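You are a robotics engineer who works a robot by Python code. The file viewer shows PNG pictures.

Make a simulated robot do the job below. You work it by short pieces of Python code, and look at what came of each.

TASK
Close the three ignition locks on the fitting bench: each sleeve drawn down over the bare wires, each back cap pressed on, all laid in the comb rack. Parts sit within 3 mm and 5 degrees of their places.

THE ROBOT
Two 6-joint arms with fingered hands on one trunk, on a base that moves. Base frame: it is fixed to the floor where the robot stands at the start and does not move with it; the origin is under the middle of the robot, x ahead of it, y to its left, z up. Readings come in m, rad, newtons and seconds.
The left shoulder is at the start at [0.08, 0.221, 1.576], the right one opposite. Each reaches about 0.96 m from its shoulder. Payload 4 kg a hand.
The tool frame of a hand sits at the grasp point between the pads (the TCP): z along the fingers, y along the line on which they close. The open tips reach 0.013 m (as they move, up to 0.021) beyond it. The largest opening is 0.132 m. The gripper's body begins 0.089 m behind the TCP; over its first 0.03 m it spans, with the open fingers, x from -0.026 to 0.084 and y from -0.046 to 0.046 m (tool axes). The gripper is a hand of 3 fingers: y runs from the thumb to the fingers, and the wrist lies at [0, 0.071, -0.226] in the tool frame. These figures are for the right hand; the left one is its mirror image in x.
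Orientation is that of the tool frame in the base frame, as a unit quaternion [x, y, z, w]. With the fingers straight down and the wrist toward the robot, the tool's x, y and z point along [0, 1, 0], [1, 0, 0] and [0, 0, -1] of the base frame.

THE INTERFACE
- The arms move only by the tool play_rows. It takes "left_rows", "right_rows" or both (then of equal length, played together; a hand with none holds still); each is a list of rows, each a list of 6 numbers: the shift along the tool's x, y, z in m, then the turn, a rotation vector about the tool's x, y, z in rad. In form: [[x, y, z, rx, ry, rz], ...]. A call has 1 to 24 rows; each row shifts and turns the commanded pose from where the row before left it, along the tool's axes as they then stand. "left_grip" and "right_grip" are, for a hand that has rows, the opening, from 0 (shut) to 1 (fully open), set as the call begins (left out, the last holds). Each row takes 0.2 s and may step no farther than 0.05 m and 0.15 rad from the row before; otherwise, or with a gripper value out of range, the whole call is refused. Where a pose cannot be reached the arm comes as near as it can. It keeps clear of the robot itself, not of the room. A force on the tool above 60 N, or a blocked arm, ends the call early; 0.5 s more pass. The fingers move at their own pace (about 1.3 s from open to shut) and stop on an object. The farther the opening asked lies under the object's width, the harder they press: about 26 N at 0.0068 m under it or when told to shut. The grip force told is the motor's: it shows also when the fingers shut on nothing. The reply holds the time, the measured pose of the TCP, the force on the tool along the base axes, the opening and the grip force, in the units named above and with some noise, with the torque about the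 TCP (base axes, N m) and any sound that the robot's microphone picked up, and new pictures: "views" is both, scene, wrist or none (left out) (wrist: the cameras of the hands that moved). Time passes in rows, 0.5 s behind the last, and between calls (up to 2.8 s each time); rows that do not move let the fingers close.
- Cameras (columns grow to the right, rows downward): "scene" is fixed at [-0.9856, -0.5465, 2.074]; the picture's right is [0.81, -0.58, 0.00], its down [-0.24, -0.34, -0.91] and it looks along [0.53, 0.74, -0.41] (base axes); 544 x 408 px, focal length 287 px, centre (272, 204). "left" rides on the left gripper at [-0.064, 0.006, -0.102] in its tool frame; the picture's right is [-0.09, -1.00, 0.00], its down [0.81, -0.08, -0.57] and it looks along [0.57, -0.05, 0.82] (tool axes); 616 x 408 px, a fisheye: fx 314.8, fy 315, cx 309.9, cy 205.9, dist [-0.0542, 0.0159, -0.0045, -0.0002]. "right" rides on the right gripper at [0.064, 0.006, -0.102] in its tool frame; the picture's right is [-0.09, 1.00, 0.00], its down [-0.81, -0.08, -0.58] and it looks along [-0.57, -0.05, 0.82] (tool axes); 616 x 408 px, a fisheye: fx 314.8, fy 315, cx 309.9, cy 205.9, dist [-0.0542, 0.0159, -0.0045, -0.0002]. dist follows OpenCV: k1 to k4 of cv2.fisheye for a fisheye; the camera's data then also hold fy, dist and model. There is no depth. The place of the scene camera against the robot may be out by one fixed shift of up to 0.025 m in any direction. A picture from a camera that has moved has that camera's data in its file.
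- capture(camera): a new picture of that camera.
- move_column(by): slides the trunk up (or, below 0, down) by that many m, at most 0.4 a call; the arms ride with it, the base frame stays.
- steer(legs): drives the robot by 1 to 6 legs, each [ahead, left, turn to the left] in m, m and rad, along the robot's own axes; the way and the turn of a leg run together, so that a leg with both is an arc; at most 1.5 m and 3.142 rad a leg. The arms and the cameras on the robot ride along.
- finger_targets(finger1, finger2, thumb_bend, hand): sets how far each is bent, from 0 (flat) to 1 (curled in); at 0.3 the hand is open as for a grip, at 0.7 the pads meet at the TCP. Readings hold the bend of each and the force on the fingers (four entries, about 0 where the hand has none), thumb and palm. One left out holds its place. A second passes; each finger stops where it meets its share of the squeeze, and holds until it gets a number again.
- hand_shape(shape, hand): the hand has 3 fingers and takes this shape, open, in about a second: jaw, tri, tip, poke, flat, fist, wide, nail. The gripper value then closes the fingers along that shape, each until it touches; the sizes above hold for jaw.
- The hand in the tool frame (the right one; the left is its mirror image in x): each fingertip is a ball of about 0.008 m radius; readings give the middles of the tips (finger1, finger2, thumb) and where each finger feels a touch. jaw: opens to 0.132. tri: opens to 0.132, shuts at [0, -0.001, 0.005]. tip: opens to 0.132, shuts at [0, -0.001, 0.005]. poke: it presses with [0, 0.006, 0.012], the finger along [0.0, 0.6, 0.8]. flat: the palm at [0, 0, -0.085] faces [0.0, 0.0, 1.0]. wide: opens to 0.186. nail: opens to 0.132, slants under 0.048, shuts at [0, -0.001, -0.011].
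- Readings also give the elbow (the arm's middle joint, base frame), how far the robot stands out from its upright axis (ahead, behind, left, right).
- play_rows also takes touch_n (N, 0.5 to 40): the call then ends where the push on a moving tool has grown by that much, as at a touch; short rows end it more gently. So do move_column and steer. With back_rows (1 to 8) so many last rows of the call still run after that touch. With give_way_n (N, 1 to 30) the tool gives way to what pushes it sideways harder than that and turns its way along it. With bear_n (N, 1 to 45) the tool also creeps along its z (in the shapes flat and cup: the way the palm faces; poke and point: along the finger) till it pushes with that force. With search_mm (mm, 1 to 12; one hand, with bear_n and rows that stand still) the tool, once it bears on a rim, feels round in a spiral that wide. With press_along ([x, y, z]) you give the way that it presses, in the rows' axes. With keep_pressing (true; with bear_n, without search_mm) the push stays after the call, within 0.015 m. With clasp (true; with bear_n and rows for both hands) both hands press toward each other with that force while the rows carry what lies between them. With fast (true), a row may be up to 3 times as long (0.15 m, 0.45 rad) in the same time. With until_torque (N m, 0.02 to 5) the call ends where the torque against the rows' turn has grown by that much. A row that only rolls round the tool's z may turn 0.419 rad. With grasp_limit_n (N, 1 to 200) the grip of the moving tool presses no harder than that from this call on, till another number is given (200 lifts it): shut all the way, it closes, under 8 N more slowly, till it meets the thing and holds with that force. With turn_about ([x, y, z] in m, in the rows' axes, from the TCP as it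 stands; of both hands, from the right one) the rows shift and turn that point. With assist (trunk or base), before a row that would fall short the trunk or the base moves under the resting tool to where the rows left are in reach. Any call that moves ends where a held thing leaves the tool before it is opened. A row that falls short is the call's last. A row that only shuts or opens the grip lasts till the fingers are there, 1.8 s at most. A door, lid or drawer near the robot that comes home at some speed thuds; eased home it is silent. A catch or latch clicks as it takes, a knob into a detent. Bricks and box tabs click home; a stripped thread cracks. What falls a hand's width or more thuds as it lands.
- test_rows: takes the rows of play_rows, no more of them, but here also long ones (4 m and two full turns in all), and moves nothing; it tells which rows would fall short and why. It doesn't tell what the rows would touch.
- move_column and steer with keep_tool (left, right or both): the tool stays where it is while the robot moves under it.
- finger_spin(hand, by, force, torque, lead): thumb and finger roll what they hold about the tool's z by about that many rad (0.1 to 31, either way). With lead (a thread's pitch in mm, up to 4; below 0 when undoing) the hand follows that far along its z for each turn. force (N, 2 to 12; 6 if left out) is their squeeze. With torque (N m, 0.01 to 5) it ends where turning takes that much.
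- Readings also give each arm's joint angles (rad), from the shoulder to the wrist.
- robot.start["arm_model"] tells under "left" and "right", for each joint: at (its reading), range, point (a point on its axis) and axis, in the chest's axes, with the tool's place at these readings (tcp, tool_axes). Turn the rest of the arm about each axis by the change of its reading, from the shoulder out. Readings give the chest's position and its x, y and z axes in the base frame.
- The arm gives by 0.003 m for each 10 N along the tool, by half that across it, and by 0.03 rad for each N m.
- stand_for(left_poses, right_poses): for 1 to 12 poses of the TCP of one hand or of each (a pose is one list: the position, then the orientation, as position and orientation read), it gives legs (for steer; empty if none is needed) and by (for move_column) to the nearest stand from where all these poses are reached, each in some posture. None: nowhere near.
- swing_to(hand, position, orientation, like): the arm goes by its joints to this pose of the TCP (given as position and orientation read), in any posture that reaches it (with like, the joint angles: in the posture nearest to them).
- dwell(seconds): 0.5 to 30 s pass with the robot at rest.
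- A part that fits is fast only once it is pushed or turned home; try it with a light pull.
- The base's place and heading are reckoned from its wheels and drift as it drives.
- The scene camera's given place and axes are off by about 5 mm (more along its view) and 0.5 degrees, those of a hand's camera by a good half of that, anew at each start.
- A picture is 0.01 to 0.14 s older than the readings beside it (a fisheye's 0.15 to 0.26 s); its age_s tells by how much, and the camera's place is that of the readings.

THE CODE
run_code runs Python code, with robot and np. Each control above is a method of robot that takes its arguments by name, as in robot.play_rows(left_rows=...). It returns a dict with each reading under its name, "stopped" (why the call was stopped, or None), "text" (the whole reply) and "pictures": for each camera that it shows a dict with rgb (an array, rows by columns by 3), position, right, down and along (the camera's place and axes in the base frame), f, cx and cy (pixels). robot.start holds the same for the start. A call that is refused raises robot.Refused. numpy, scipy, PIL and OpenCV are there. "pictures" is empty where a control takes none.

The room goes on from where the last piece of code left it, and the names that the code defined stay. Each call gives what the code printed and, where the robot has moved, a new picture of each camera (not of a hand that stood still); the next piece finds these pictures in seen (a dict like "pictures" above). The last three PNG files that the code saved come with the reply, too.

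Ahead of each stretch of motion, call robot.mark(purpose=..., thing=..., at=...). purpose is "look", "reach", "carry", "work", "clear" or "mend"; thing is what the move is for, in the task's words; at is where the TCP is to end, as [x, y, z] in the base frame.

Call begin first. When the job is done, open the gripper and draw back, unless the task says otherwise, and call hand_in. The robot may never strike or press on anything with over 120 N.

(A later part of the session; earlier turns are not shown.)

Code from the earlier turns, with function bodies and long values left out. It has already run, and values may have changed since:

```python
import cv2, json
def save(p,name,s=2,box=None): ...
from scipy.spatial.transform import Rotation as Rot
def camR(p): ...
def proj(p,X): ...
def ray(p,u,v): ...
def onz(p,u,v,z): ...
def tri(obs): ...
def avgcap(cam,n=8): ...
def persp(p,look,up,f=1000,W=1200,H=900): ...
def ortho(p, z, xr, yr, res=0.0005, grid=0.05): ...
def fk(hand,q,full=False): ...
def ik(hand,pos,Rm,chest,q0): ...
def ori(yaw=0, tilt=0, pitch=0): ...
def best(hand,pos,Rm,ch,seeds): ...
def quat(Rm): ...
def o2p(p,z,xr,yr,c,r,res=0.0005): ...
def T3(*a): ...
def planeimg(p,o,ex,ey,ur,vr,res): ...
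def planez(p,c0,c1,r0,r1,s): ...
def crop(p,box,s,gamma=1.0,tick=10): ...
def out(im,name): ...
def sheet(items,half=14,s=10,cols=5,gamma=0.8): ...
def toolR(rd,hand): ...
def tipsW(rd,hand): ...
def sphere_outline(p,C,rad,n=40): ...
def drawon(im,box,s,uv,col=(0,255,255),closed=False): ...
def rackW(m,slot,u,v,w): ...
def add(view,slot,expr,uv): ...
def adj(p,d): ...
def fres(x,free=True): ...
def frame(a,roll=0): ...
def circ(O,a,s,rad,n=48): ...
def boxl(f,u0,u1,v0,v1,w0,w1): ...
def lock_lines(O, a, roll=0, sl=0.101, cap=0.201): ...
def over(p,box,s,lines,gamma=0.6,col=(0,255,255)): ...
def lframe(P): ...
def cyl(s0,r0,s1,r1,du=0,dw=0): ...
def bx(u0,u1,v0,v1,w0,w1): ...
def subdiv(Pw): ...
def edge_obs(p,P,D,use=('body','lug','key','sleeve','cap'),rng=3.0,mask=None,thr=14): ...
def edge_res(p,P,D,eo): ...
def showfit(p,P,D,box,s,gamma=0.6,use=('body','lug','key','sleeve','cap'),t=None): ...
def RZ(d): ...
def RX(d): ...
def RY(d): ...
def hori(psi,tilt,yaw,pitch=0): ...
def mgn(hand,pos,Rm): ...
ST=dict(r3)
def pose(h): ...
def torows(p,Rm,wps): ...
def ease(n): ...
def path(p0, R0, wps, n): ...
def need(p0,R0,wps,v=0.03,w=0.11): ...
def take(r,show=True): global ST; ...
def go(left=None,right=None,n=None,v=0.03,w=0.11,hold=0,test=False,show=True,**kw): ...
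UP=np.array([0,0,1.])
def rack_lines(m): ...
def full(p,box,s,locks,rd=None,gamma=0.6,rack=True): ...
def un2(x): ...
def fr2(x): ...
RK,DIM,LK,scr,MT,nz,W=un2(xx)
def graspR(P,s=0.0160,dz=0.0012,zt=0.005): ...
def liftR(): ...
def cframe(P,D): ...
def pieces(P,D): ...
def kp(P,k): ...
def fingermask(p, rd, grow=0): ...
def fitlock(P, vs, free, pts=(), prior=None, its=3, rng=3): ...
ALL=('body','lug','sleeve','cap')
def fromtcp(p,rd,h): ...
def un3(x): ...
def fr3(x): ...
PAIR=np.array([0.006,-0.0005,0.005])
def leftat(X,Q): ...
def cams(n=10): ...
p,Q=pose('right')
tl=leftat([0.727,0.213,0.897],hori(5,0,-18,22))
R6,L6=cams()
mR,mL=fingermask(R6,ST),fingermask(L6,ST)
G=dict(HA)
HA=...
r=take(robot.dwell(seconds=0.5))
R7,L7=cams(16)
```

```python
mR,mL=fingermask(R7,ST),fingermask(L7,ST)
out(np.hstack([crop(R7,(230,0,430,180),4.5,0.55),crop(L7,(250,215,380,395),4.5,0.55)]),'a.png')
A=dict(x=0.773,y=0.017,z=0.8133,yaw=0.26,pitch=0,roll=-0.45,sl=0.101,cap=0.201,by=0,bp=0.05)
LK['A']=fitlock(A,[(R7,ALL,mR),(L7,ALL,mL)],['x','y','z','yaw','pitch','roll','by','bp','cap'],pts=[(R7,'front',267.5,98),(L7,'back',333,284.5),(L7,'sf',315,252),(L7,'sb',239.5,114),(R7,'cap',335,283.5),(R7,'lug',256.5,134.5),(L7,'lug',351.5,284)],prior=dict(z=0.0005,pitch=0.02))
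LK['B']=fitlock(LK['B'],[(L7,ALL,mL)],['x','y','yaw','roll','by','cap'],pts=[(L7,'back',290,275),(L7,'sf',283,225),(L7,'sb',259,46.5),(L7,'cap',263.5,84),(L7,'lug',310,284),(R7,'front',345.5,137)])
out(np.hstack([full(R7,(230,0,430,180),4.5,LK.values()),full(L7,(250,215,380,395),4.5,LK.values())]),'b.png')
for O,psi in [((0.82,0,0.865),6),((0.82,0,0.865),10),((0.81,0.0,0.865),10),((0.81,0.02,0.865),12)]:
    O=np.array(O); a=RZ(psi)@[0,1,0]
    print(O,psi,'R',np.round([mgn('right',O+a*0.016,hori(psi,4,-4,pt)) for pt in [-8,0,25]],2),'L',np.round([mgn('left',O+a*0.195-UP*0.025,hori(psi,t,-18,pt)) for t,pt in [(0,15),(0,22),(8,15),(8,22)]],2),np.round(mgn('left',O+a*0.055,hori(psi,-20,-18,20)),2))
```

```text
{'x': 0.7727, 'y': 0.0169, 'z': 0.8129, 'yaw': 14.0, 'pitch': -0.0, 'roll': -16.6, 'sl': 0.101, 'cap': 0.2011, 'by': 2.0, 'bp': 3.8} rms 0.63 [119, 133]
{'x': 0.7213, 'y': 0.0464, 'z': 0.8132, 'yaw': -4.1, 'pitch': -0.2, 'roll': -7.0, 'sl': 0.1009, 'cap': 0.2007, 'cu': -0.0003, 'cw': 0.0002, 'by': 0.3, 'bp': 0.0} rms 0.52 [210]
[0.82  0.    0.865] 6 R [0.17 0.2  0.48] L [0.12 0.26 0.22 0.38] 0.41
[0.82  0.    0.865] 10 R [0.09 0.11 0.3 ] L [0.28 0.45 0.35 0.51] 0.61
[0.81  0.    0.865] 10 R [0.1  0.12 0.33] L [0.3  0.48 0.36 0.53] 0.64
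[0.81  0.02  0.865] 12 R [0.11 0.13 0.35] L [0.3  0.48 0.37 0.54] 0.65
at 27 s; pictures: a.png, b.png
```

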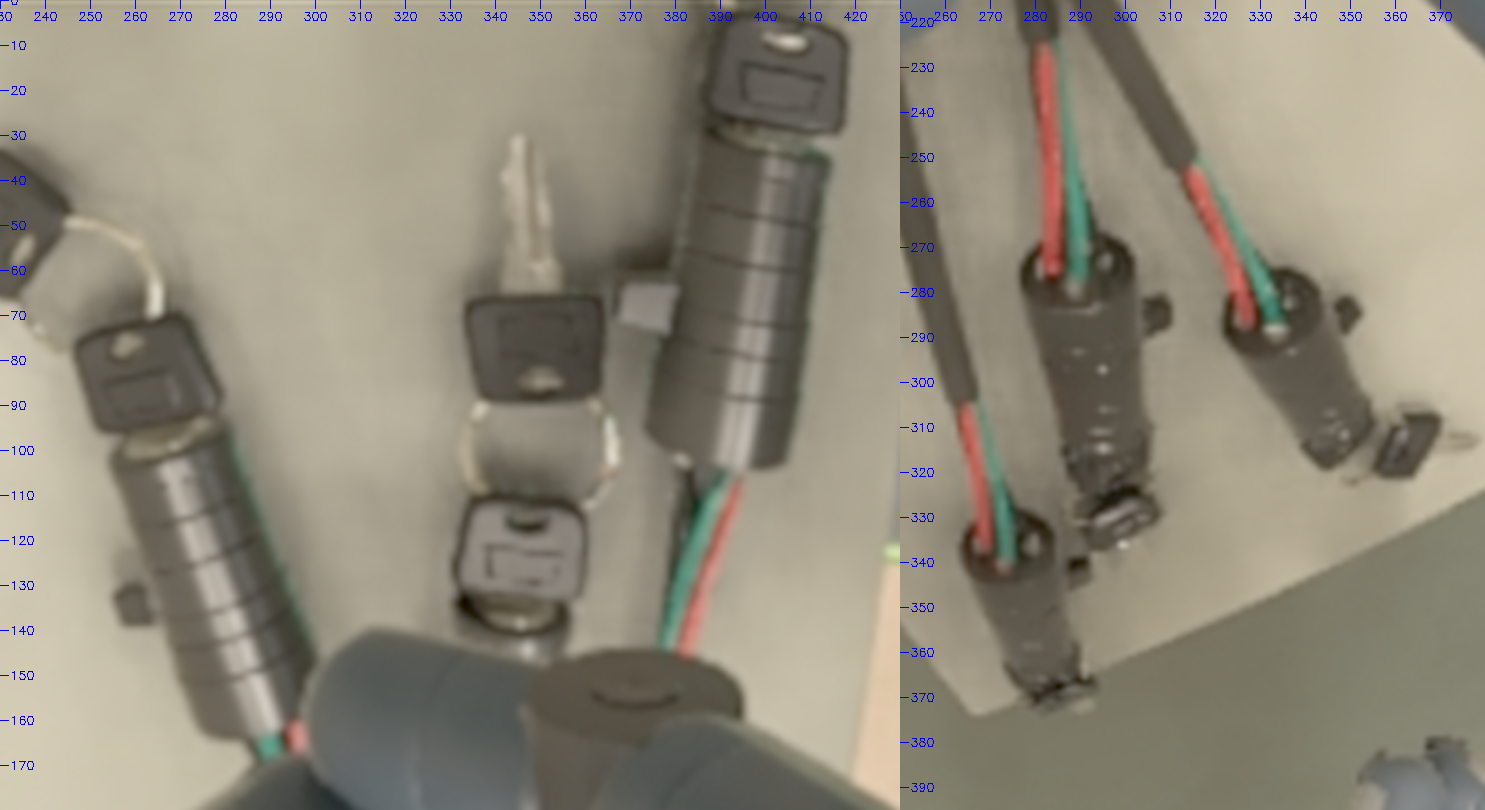

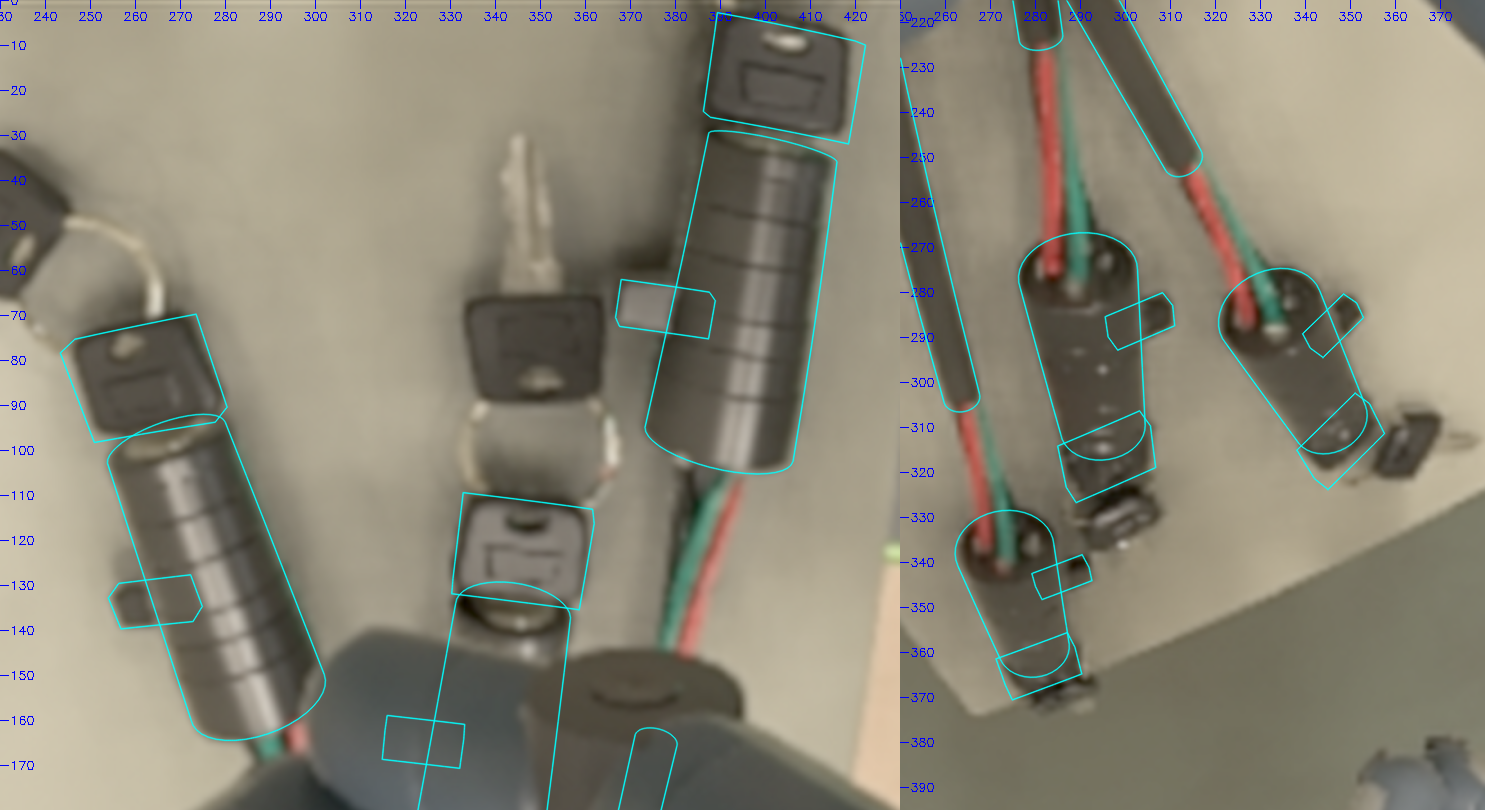

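```python
def graspR(P,s=0.0165,dz=-0.0012,tilt=2):
    O,Rm=lframe(P); Q=hori(np.degrees(P['yaw']),tilt,-4,-3.5)
    return O+Rm[:,1]*s+UP*dz-Q[:,2]*0.0045,Q
OW=np.array([0.82,0.0,0.862]); PSI=8; aW=RZ(PSI)@[0,1,0]
gp,gQ=graspR(LK['A']); print(gp,mgn('right',gp,gQ))
tl=leftat(OW+aW*0.188+UP*0.035,hori(PSI,0,-18,20))
robot.mark(purpose='mend',thing='ignition lock',at=gp.tolist())
r=go(right=[(gp+UP*0.035,gQ),(gp+UP*0.001,gQ)],left=[tl],right_grip=0.22,n=9)
R8,L8=cams()
out(full(R8,(200,80,460,380),4,[LK['A']],ST),'a.png')
```

```text
[0.769  0.0328 0.8162] 0.13902292420927154
t 29.8 stopped: None ["left joints allow a turn about the tool's z of: [0.0, -1.745]", "right joints allow a turn about the tool's z of: [1.745, 0.0]"]
  left [0.7932, 0.1912, 0.9005] F [0.0, 0.2, 0.3] T [0.01, 0.0, 0.0] gap 0.0341 grip 0.1 ff [0.0, 0.0, 0.0, 0.1, 0.0, 0.0] bend [0.6, 0.6, 0.59]
  right [0.7696, 0.0335, 0.8178] F [0.1, -0.3, 0.5] T [0.0, 0.01, -0.04] gap 0.0273 grip 0.0 ff [0.0, 0.0, 0.0, 0.0, 0.0, 0.1] bend [0.61, 0.61, 0.62]
  err left [ 0.6 -0.7 -1.7] [ 0.11 -0.06 -0.28]
  err right [0.6 0.7 0.6] [-0.03 -0.28 -0.21]
at 30 s; pictures: scene, right, left, a.png
```

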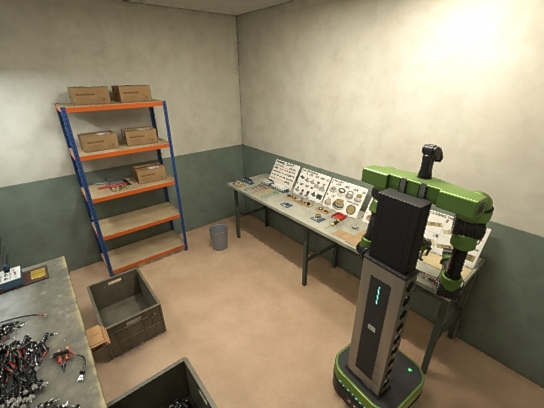

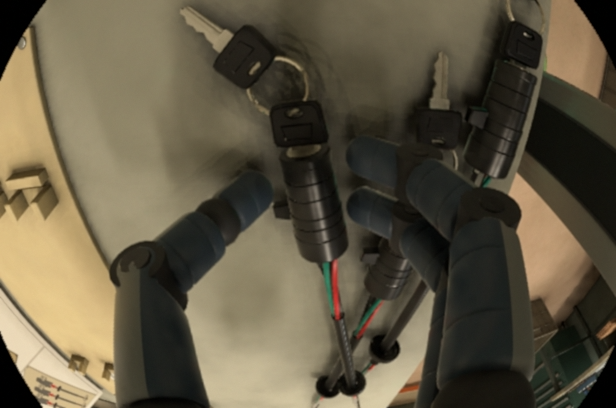

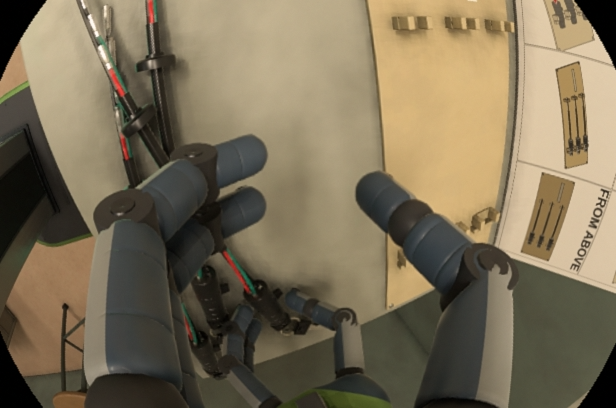

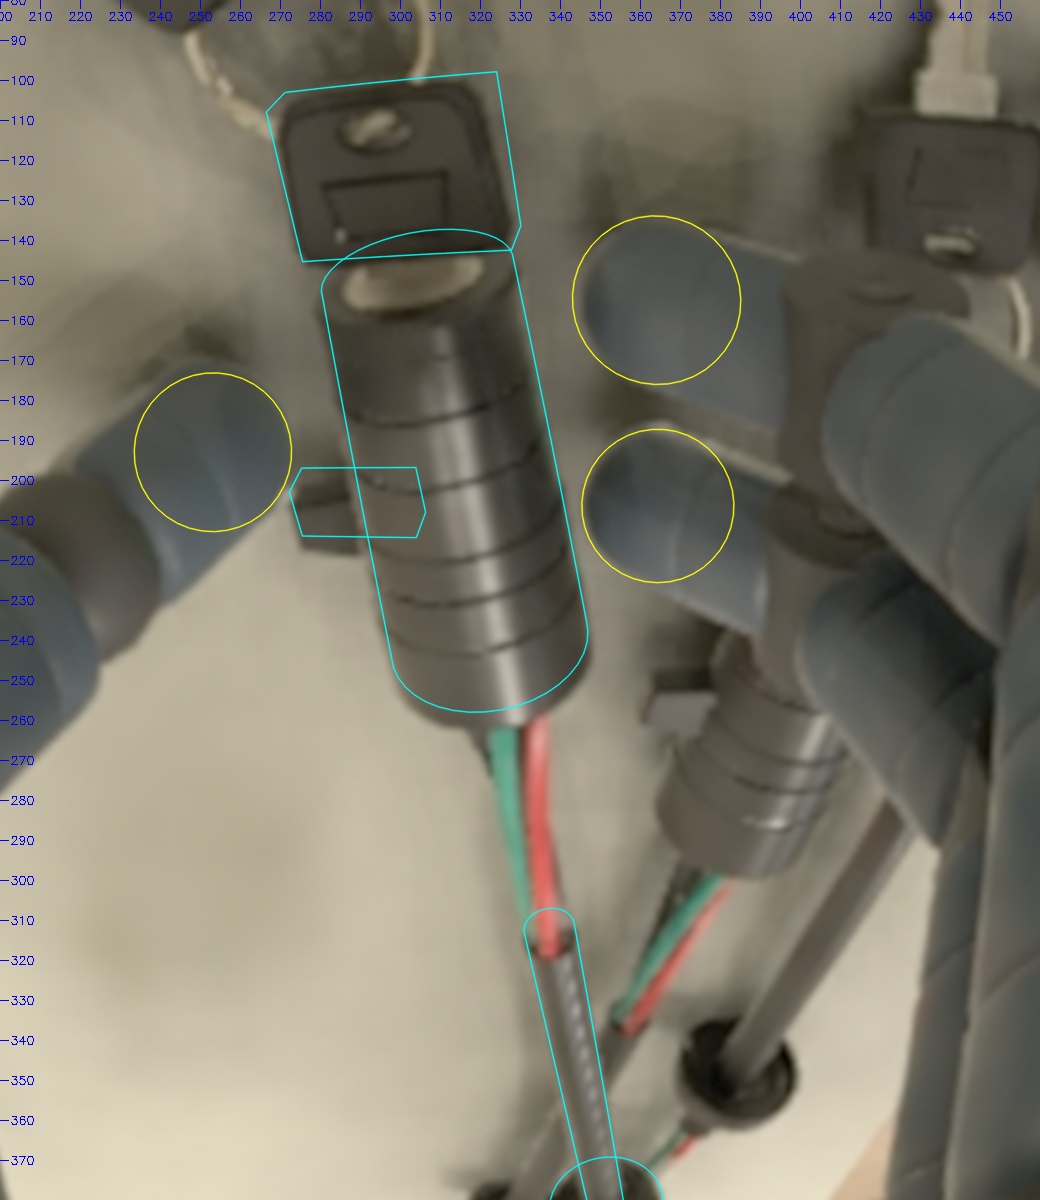

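```python
O,Rm=lframe(LK['A'])
r=go(right=[(gp+Rm[:,1]*0.0012,gQ)],n=1)
r=take(robot.play_rows(right_rows=[[0.]*6],right_grip=0.0,grasp_limit_n=14)); print(r['right_fingertips'])
R8,L8=cams(); mR,mL=fingermask(R8,ST),fingermask(L8,ST)
HA=fitlock(LK['A'],[(R8,('body','sleeve'),mR),(L8,ALL,mL)],['x','y','z','yaw','pitch','by','bp'],rng=5)
O,Rm=lframe(HA); print('tips in lock frame',(tipsW(ST,'right')-O)@RZ(np.degrees(HA['yaw'])))
out(np.hstack([full(R8,(220,80,420,380),4,[HA],ST),full(L8,(200,220,360,370),8,[HA],ST)]),'a.png')
```

```text
t 30.6 stopped: None ["right joints allow a turn about the tool's z of: [1.745, 0.0]"]
  left [0.7933, 0.1911, 0.9008] F [0.7, 0.5, 0.0] T [0.04, 0.02, -0.01] gap 0.0341 grip 0.1 ff [0.0, 0.0, 0.0, 0.1, 0.0, 0.0] bend [0.6, 0.6, 0.59]
  right [0.7683, 0.0342, 0.8157] F [0.1, 0.7, 2.5] T [-0.02, 0.01, 0.01] gap 0.0277 grip 0.0 ff [0.0, 0.0, 0.0, 0.0, 1.5, 0.1] bend [0.61, 0.61, 0.62]
  err right [-0.4  0.2 -0.5] [ 0.06 -0.2   0.27]
t 31.8 stopped: None ["right joints allow a turn about the tool's z of: [1.745, 0.0]"]
  left [0.7934, 0.1911, 0.9007] F [0.0, 0.1, -0.7] T [-0.03, 0.0, 0.01] gap 0.0341 grip 0.1 ff [0.0, 0.0, 0.0, 0.0, 0.0, 0.0] bend [0.6, 0.6, 0.59]
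  right [0.7685, 0.0331, 0.8148] F [-0.4, -0.2, -0.4] T [0.0, 0.01, 0.02] gap 0.0166 grip 14.1 ff [5.3, 6.1, 0.1, 0.1, 12.0, 0.0] bend [0.66, 0.64, 0.65]
[[0.0122, 0.0147, 0.0052], [-0.0124, 0.017, 0.0045], [0.0006, -0.0159, 0.0039]]
{'x': 0.7752, 'y': 0.0177, 'z': 0.8125, 'yaw': 17.6, 'pitch': 0.6, 'roll': -16.6, 'sl': 0.101, 'cap': 0.2011, 'by': -1.9, 'bp': 3.2} rms 0.49 [78, 44]
tips in lock frame [[-0.0182  0.0067 -0.0024]
 [-0.0173  0.0313 -0.0008]
 [ 0.0137  0.0142 -0.0026]]
at 32 s; pictures: scene, right
```

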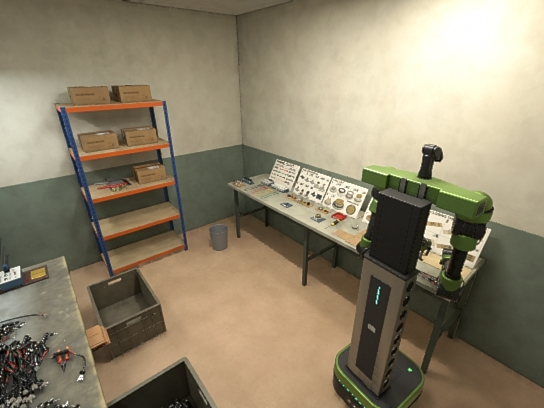

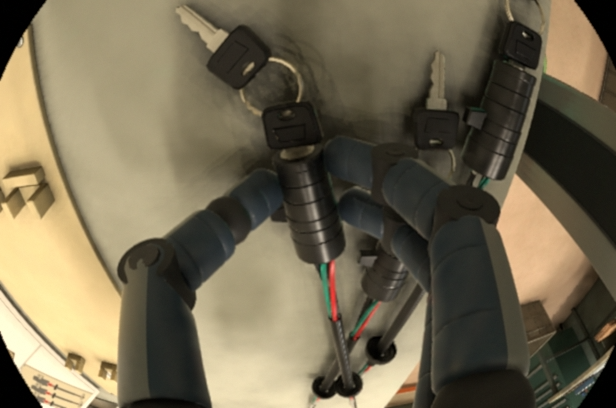

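View /workdir/runs/start0/a.png

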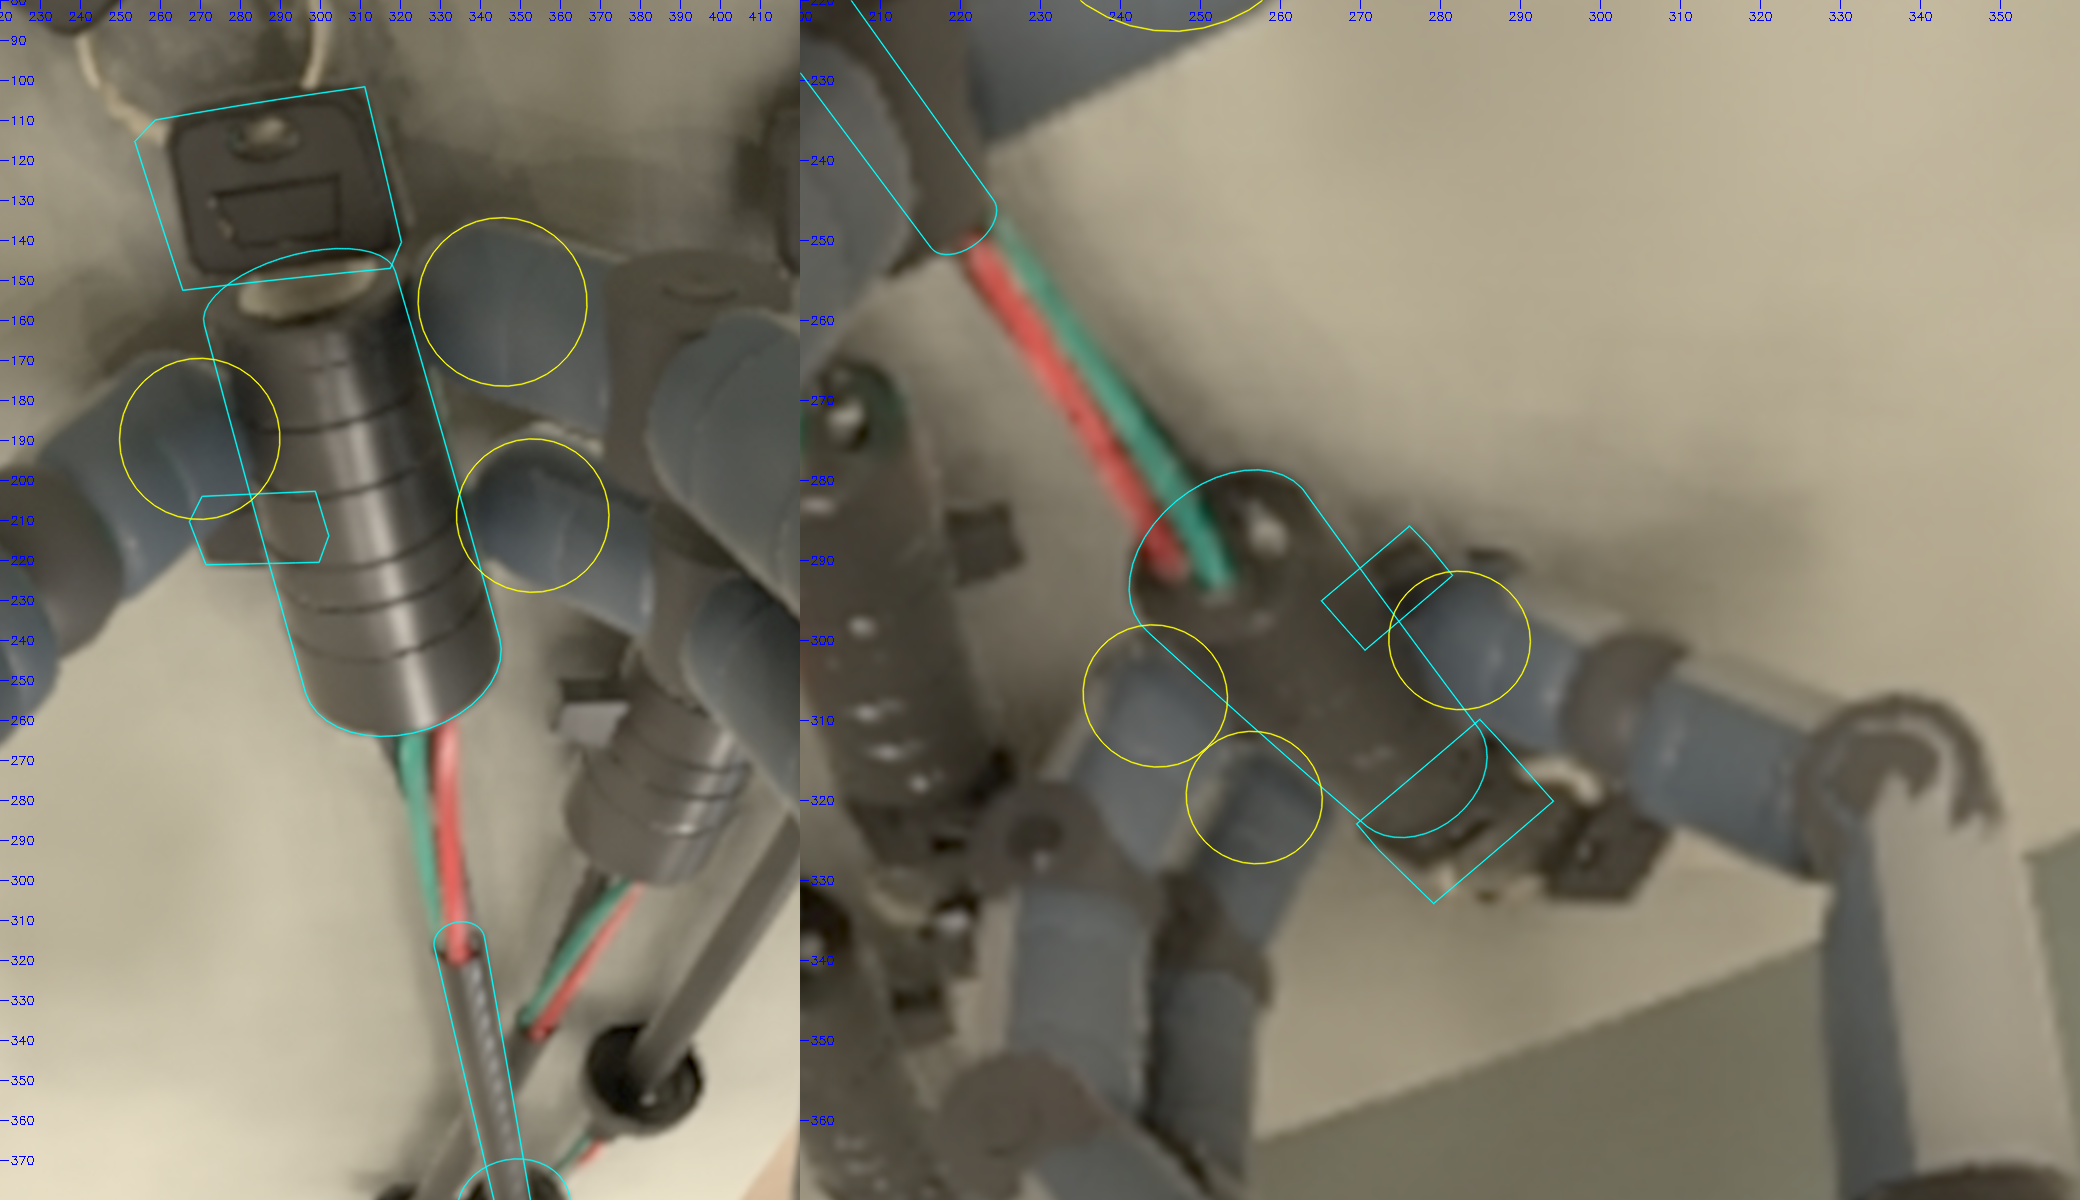

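```python
R9,L9=cams(16)
def shift(a,b,box):
    g=lambda p:cv2.GaussianBlur(np.asarray(p['rgb'],np.float32).mean(2),(0,0),0.8)[box[1]:box[3],box[0]:box[2]].copy()
    w=np.eye(2,3,dtype=np.float32); cc,w=cv2.findTransformECC(g(a),g(b),w,cv2.MOTION_TRANSLATION); return np.round(w[:,2],2),round(cc,3)
def creep(a,b): print('key',shift(a,b,(255,95,325,150)),'back',shift(a,b,(292,232,350,275)),'thumb',shift(a,b,(205,160,275,200)),'f1',shift(a,b,(325,128,400,175)))
creep(R8,R9)
d=np.abs(R9['rgb'].astype(float)-R8['rgb']).mean(2); out(np.hstack([crop(R9,(220,80,420,380),3,0.5),crop(dict(rgb=np.dstack([np.clip(d*8,0,255)]*3)),(220,80,420,380),3)]),'a.png')
```

```text
key (array([-0., -0.], dtype=float32), 1.0) back (array([-0.  , -0.01], dtype=float32), 1.0) thumb (array([-0.  , -0.01], dtype=float32), 1.0) f1 (array([-0.01, -0.01], dtype=float32), 1.0)
at 32 s; pictures: a.png
```

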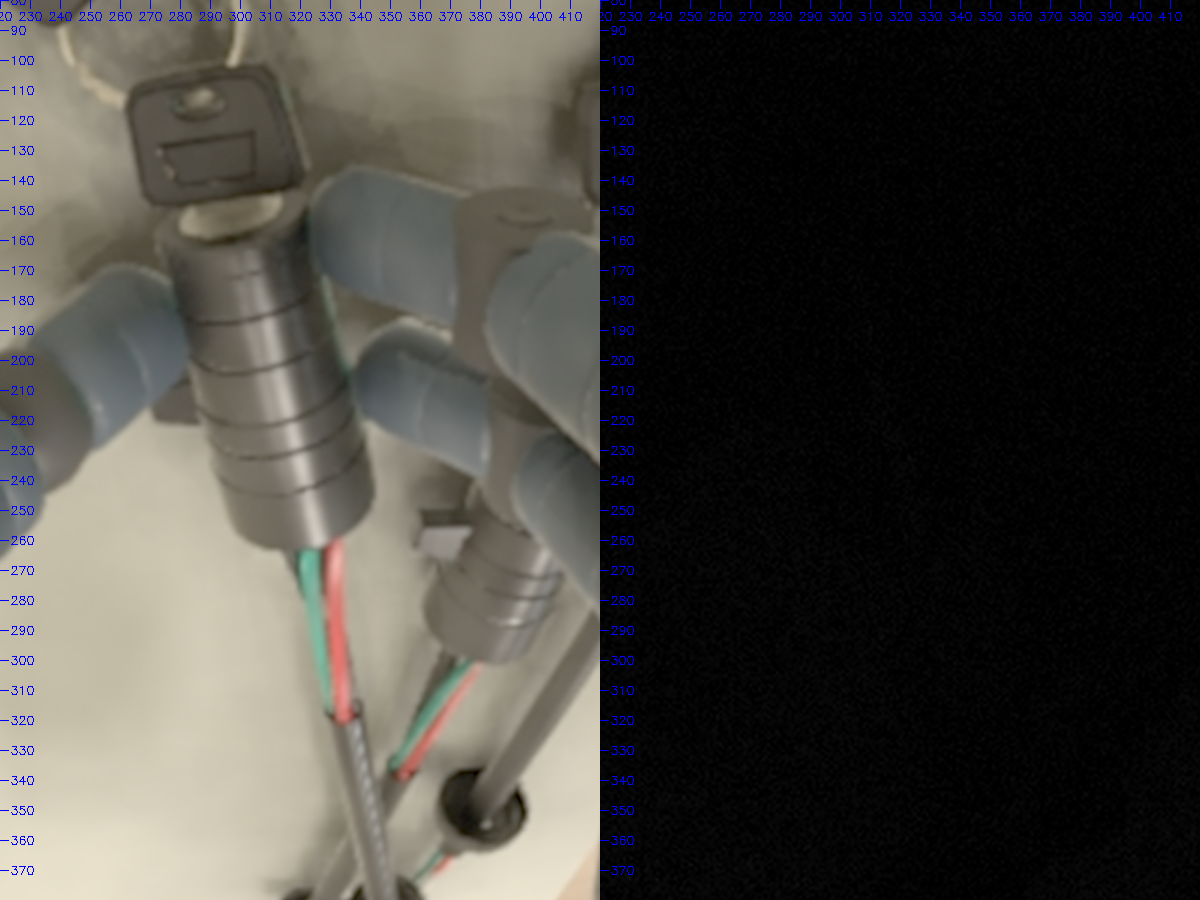

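```python
O,Rm=lframe(dict(HA,yaw=np.radians(17)))
Q=hori(14.5,1,0,-1.5); c=O+Rm[:,1]*0.0163; tp=np.array([c[0]-0.0005,c[1],0.8160])
print(mgn('right',tp,Q))
robot.mark(purpose='mend',thing='ignition lock',at=tp.tolist())
p0,Q0=pose('right')
rows=[[0.]*6]+torows(p0,Q0,path(p0,Q0,[(tp,Q)],2))
print(robot.test_rows(right_rows=rows)['text'])
r=take(robot.play_rows(right_rows=rows,right_grip=0.2))
R9,L9=cams(); mR,mL=fingermask(R9,ST),fingermask(L9,ST)
HA=fitlock(HA,[(R9,('body','sleeve','lug'),mR),(L9,ALL,mL)],['x','y','z','yaw','pitch','by','bp'],rng=5)
O,Rm=lframe(HA); print('tips in lock frame',(tipsW(ST,'right')-O)@RZ(np.degrees(HA['yaw'])))
out(full(R9,(220,80,420,380),4,[HA],ST),'a.png')
```

```text
0.05199723621885921
every row is in reach
right fingertips at the last pose, as now bent (base frame): [[0.76, 0.019, 0.812], [0.75, 0.041, 0.813], [0.786, 0.038, 0.812]]
t 33.7 stopped: None ["right joints allow a turn about the tool's z of: [1.745, 0.0]"]
  left [0.7933, 0.1912, 0.9008] F [0.2, 0.6, 0.5] T [0.01, -0.01, 0.0] gap 0.0341 grip 0.0 ff [0.0, 0.0, 0.0, 0.0, 0.0, 0.0] bend [0.6, 0.6, 0.59]
  right [0.7696, 0.0338, 0.8177] F [-0.3, -0.3, 0.0] T [0.0, 0.0, -0.02] gap 0.027 grip 0.0 ff [0.1, 0.1, 0.0, 0.0, 0.0, 0.1] bend [0.62, 0.62, 0.62]
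{'x': 0.7733, 'y': 0.0177, 'z': 0.8193, 'yaw': 15.7, 'pitch': -5.0, 'roll': -16.6, 'sl': 0.101, 'cap': 0.2011, 'by': 1.0, 'bp': 5.8} rms 0.63 [123, 47]
tips in lock frame [[-0.0206  0.005  -0.0061]
 [-0.0204  0.0288 -0.0058]
 [ 0.0223  0.0156 -0.0064]]
at 34 s; pictures: scene, right, a.png
```

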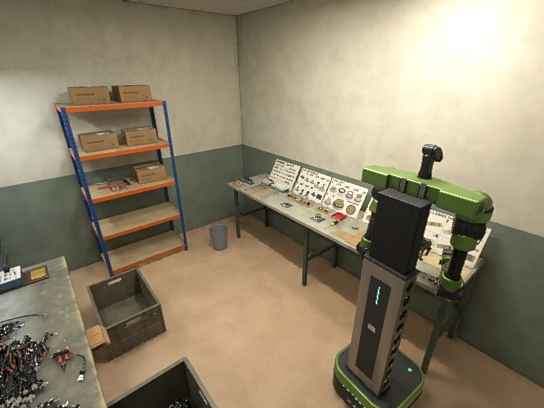

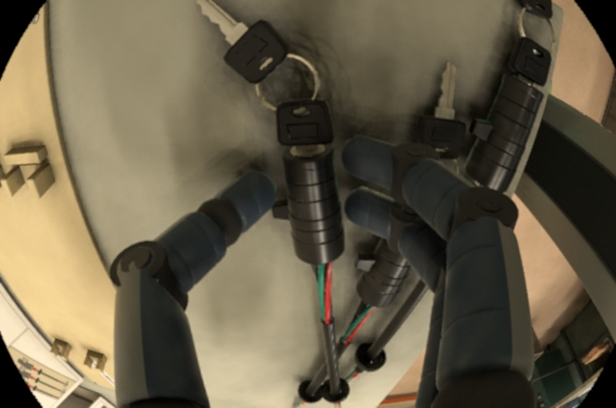

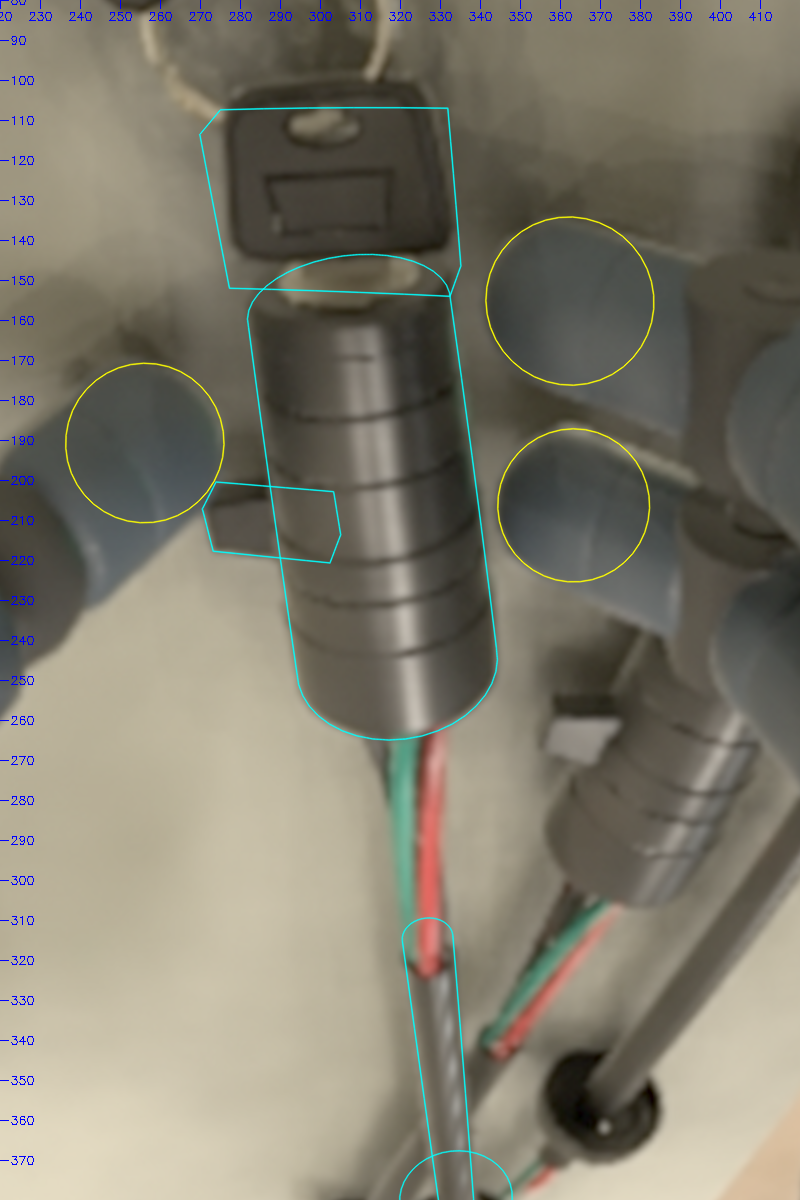

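```python
CMD={h:pose(h) for h in ['left','right']}
def blend(h,g):
    p,Q=CMD[h]; pm,Qm=pose(h)
    CMD[h]=(p+g*(pm-p),Rot.from_rotvec(g*Rot.from_matrix(Qm@Q.T).as_rotvec()).as_matrix()@Q)
def go(left=None,right=None,n=None,v=0.03,w=0.11,hold=0,pre=0,test=False,show=True,lin=False,**kw):
    T={h:x for h,x in [('left',left),('right',right)] if x is not None}
    if n is None: n=min(24-hold-pre,max(need(*CMD[h],x,v,w) for h,x in T.items()))
    a={h+'_rows':[[0.]*6]*pre+torows(*CMD[h],x if lin else path(*CMD[h],x,n))+[[0.]*6]*hold for h,x in T.items()}
    t=robot.test_rows(**a)['text']
    if test or not t.startswith('every row'):
        print(t); return None
    r=take(robot.play_rows(**a,**kw),show)
    for h,x in T.items():
        p,Rm=pose(h)
        if show: print('  err',h,np.round((p-x[-1][0])*1000,1),np.round(np.degrees(Rot.from_matrix(Rm@x[-1][1].T).as_rotvec()),2))
        if r['stopped'] is None and np.linalg.norm(p-x[-1][0])<0.006:
            CMD[h]=(np.array(x[-1][0],float),x[-1][1])
            if np.linalg.norm(r[h+'_wrist_force'])<2.5: blend(h,0.2)
        else: CMD[h]=pose(h)
    return r
p,Q=CMD['right']
r=go(right=[(p-UP*0.0013+RZ(15)@[0,0.0005,0],Q)],n=1)
r=take(robot.finger_targets(finger1=0.75,finger2=0.75,thumb_bend=0.75,hand='right')); print(r['right_fingertips'])
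R9,L9=cams(); mR,mL=fingermask(R9,ST),fingermask(L9,ST)
HA=fitlock(dict(HA,z=0.813,pitch=0,bp=0.06),[(R9,('body','sleeve','lug','key'),mR),(L9,ALL,mL)],['x','y','z','yaw','pitch','by','bp'],rng=5,prior=dict(z=0.0003,pitch=0.005))
O,Rm=lframe(HA); print('tips in lock frame',(tipsW(ST,'right')-O)@RZ(np.degrees(HA['yaw'])))
out(full(R9,(220,80,420,380),4,[HA],ST),'a.png')
```

```text
t 34.2 stopped: None ["right joints allow a turn about the tool's z of: [1.745, 0.0]"]
  left [0.7933, 0.1911, 0.9008] F [0.3, -0.3, 0.5] T [-0.04, -0.02, -0.01] gap 0.0341 grip 0.1 ff [0.0, 0.1, 0.0, 0.1, 0.1, 0.1] bend [0.6, 0.6, 0.59]
  right [0.7704, 0.0331, 0.8157] F [1.3, -0.3, 0.1] T [0.0, 0.01, 0.01] gap 0.027 grip 0.1 ff [0.0, 0.0, 0.0, 0.1, 0.1, 0.0] bend [0.62, 0.62, 0.62]
  err right [ 0.9 -1.2 -0.7] [0. 0. 0.]
t 35.0 stopped: None []
  left [0.7933, 0.1911, 0.9007] F [0.5, -0.1, 0.3] T [0.0, -0.01, 0.02] gap 0.0341 grip 0.0 ff [0.1, 0.0, 0.1, 0.0, 0.0, 0.0] bend [0.6, 0.6, 0.59]
  right [0.7702, 0.0355, 0.8176] F [-0.5, 0.0, 3.0] T [0.01, -0.07, 0.01] gap 0.0188 grip 12.9 ff [5.2, 5.7, 0.0, 0.0, 14.8, 0.0] bend [0.67, 0.66, 0.67]
[[0.0117, 0.0136, 0.0034], [-0.0119, 0.0161, 0.0042], [-0.0001, -0.0164, 0.006]]
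{'x': 0.7764, 'y': 0.0199, 'z': 0.8141, 'yaw': 16.3, 'pitch': 0.3, 'roll': -16.6, 'sl': 0.101, 'cap': 0.2011, 'by': 1.7, 'bp': 1.4} rms 0.79 [42, 40]
tips in lock frame [[-0.0156  0.0055  0.0002]
 [-0.0174  0.0292 -0.0001]
 [ 0.0147  0.0164 -0.0029]]
at 35 s; pictures: scene, right, a.png
```

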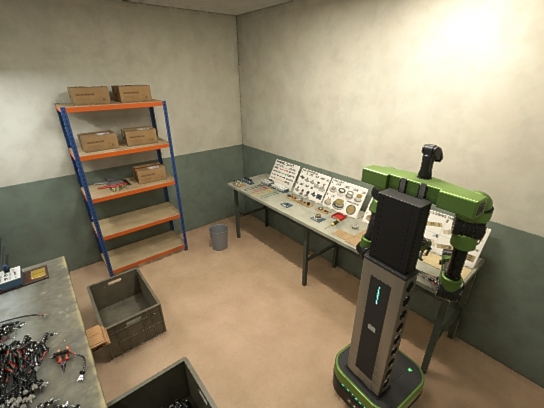

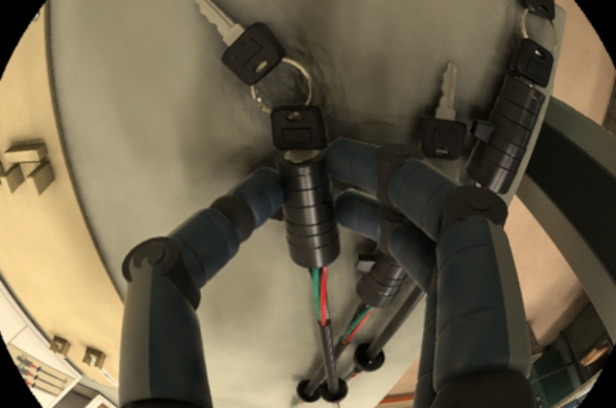

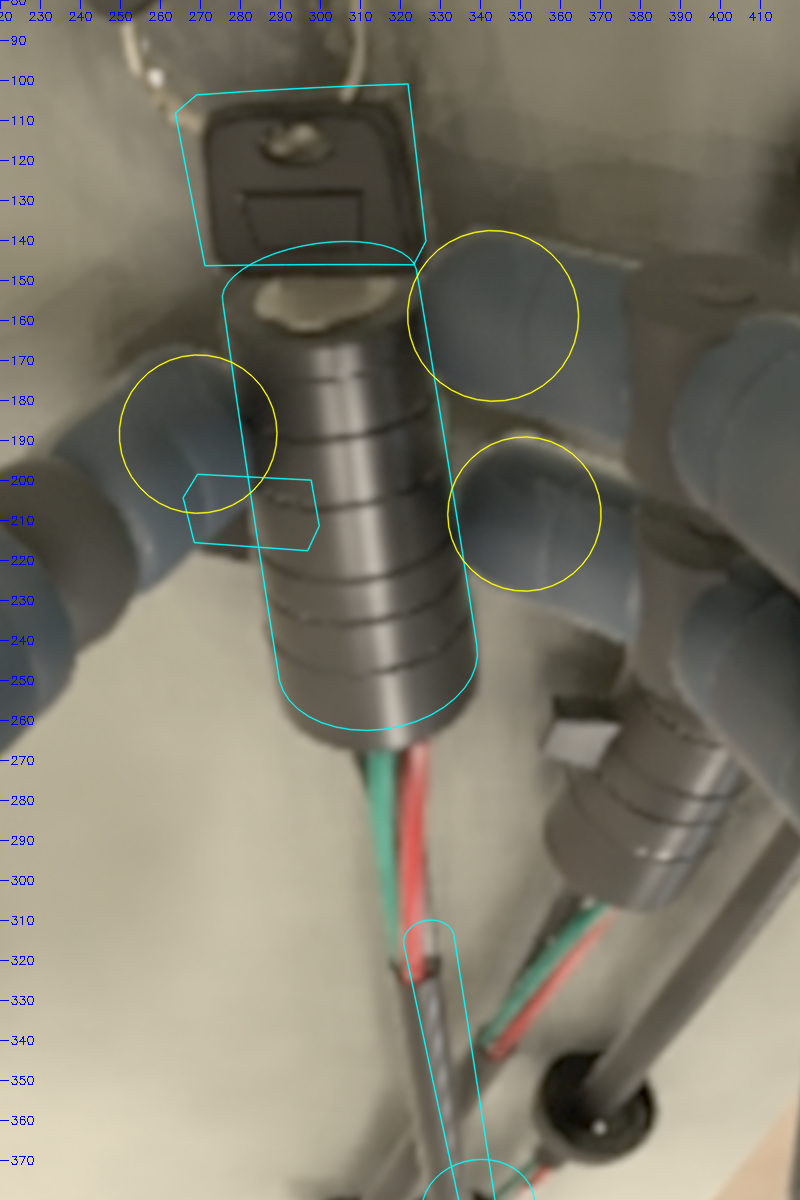

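```python
def cams(n=10):
    rd={}
    for h in ['left','right']:
        rd[h+'_position']=CMD[h][0]; rd[h+'_orientation']=quat(CMD[h][1]); rd[h+'_fingertips']=ST[h+'_fingertips']
    global RDC; RDC=rd
    return fromtcp(avgcap('right',n),rd,'right'),fromtcp(avgcap('left',n),rd,'left')
blend('right',0.2)
p,Q=CMD['right']; wp=OW+aW*0.016+UP*0.003
W_=[(p+UP*0.025,hori(14.5,3,0,3)),(p+UP*0.055,hori(13,10,0,11)),(wp+UP*0.008,hori(5.5,10,0,12.5)),(wp,hori(5.5,2,0,12.5))]
print([round(mgn('right',*w),2) for w in W_])
robot.mark(purpose='mend',thing='ignition lock',at=wp.tolist())
r=go(right=W_,n=14)
```

```text
[np.float64(0.04), np.float64(0.0), np.float64(0.1), np.float64(0.22)]
t 38.2 stopped: None ["right joints allow a turn about the tool's z of: [1.745, 0.0]"]
  left [0.7934, 0.1911, 0.9007] F [-0.3, -0.7, -0.2] T [0.04, -0.01, 0.0] gap 0.0341 grip 0.2 ff [0.0, 0.0, 0.0, 0.0, 0.0, 0.0] bend [0.6, 0.6, 0.59]
  right [0.8167, 0.0166, 0.8636] F [-0.1, 0.1, -0.1] T [-0.04, -0.02, 0.03] gap 0.0188 grip 10.3 ff [5.7, 5.1, 0.0, 0.0, 10.9, 0.0] bend [0.67, 0.66, 0.67]
  err right [-1.1  0.8 -1.4] [0.15 0.38 0.02]
at 38 s; pictures: scene, right
```

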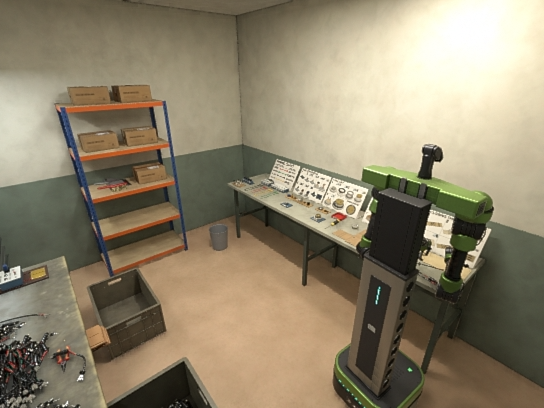

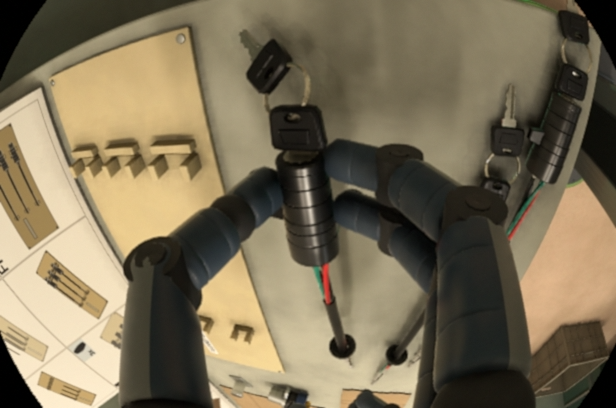

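```python
Ra,La=cams(14); mR,mL=fingermask(Ra,RDC),fingermask(La,RDC)
creep(R9,Ra)
out(np.hstack([crop(Ra,(230,80,420,400),4,0.6),crop(La,(230,80,420,400),4,0.6)]),'a.png')
out(crop(La,(0,0,616,408),2,1,tick=50),'b.png')
```

```text
key (array([-1.75,  1.5 ], dtype=float32), 0.896) back (array([-1.21, -3.07], dtype=float32), 0.836) thumb (array([-9.21, 10.65], dtype=float32), 0.756) f1 (array([-16.43,   5.68], dtype=float32), 0.636)
at 38 s; pictures: a.png, b.png
```

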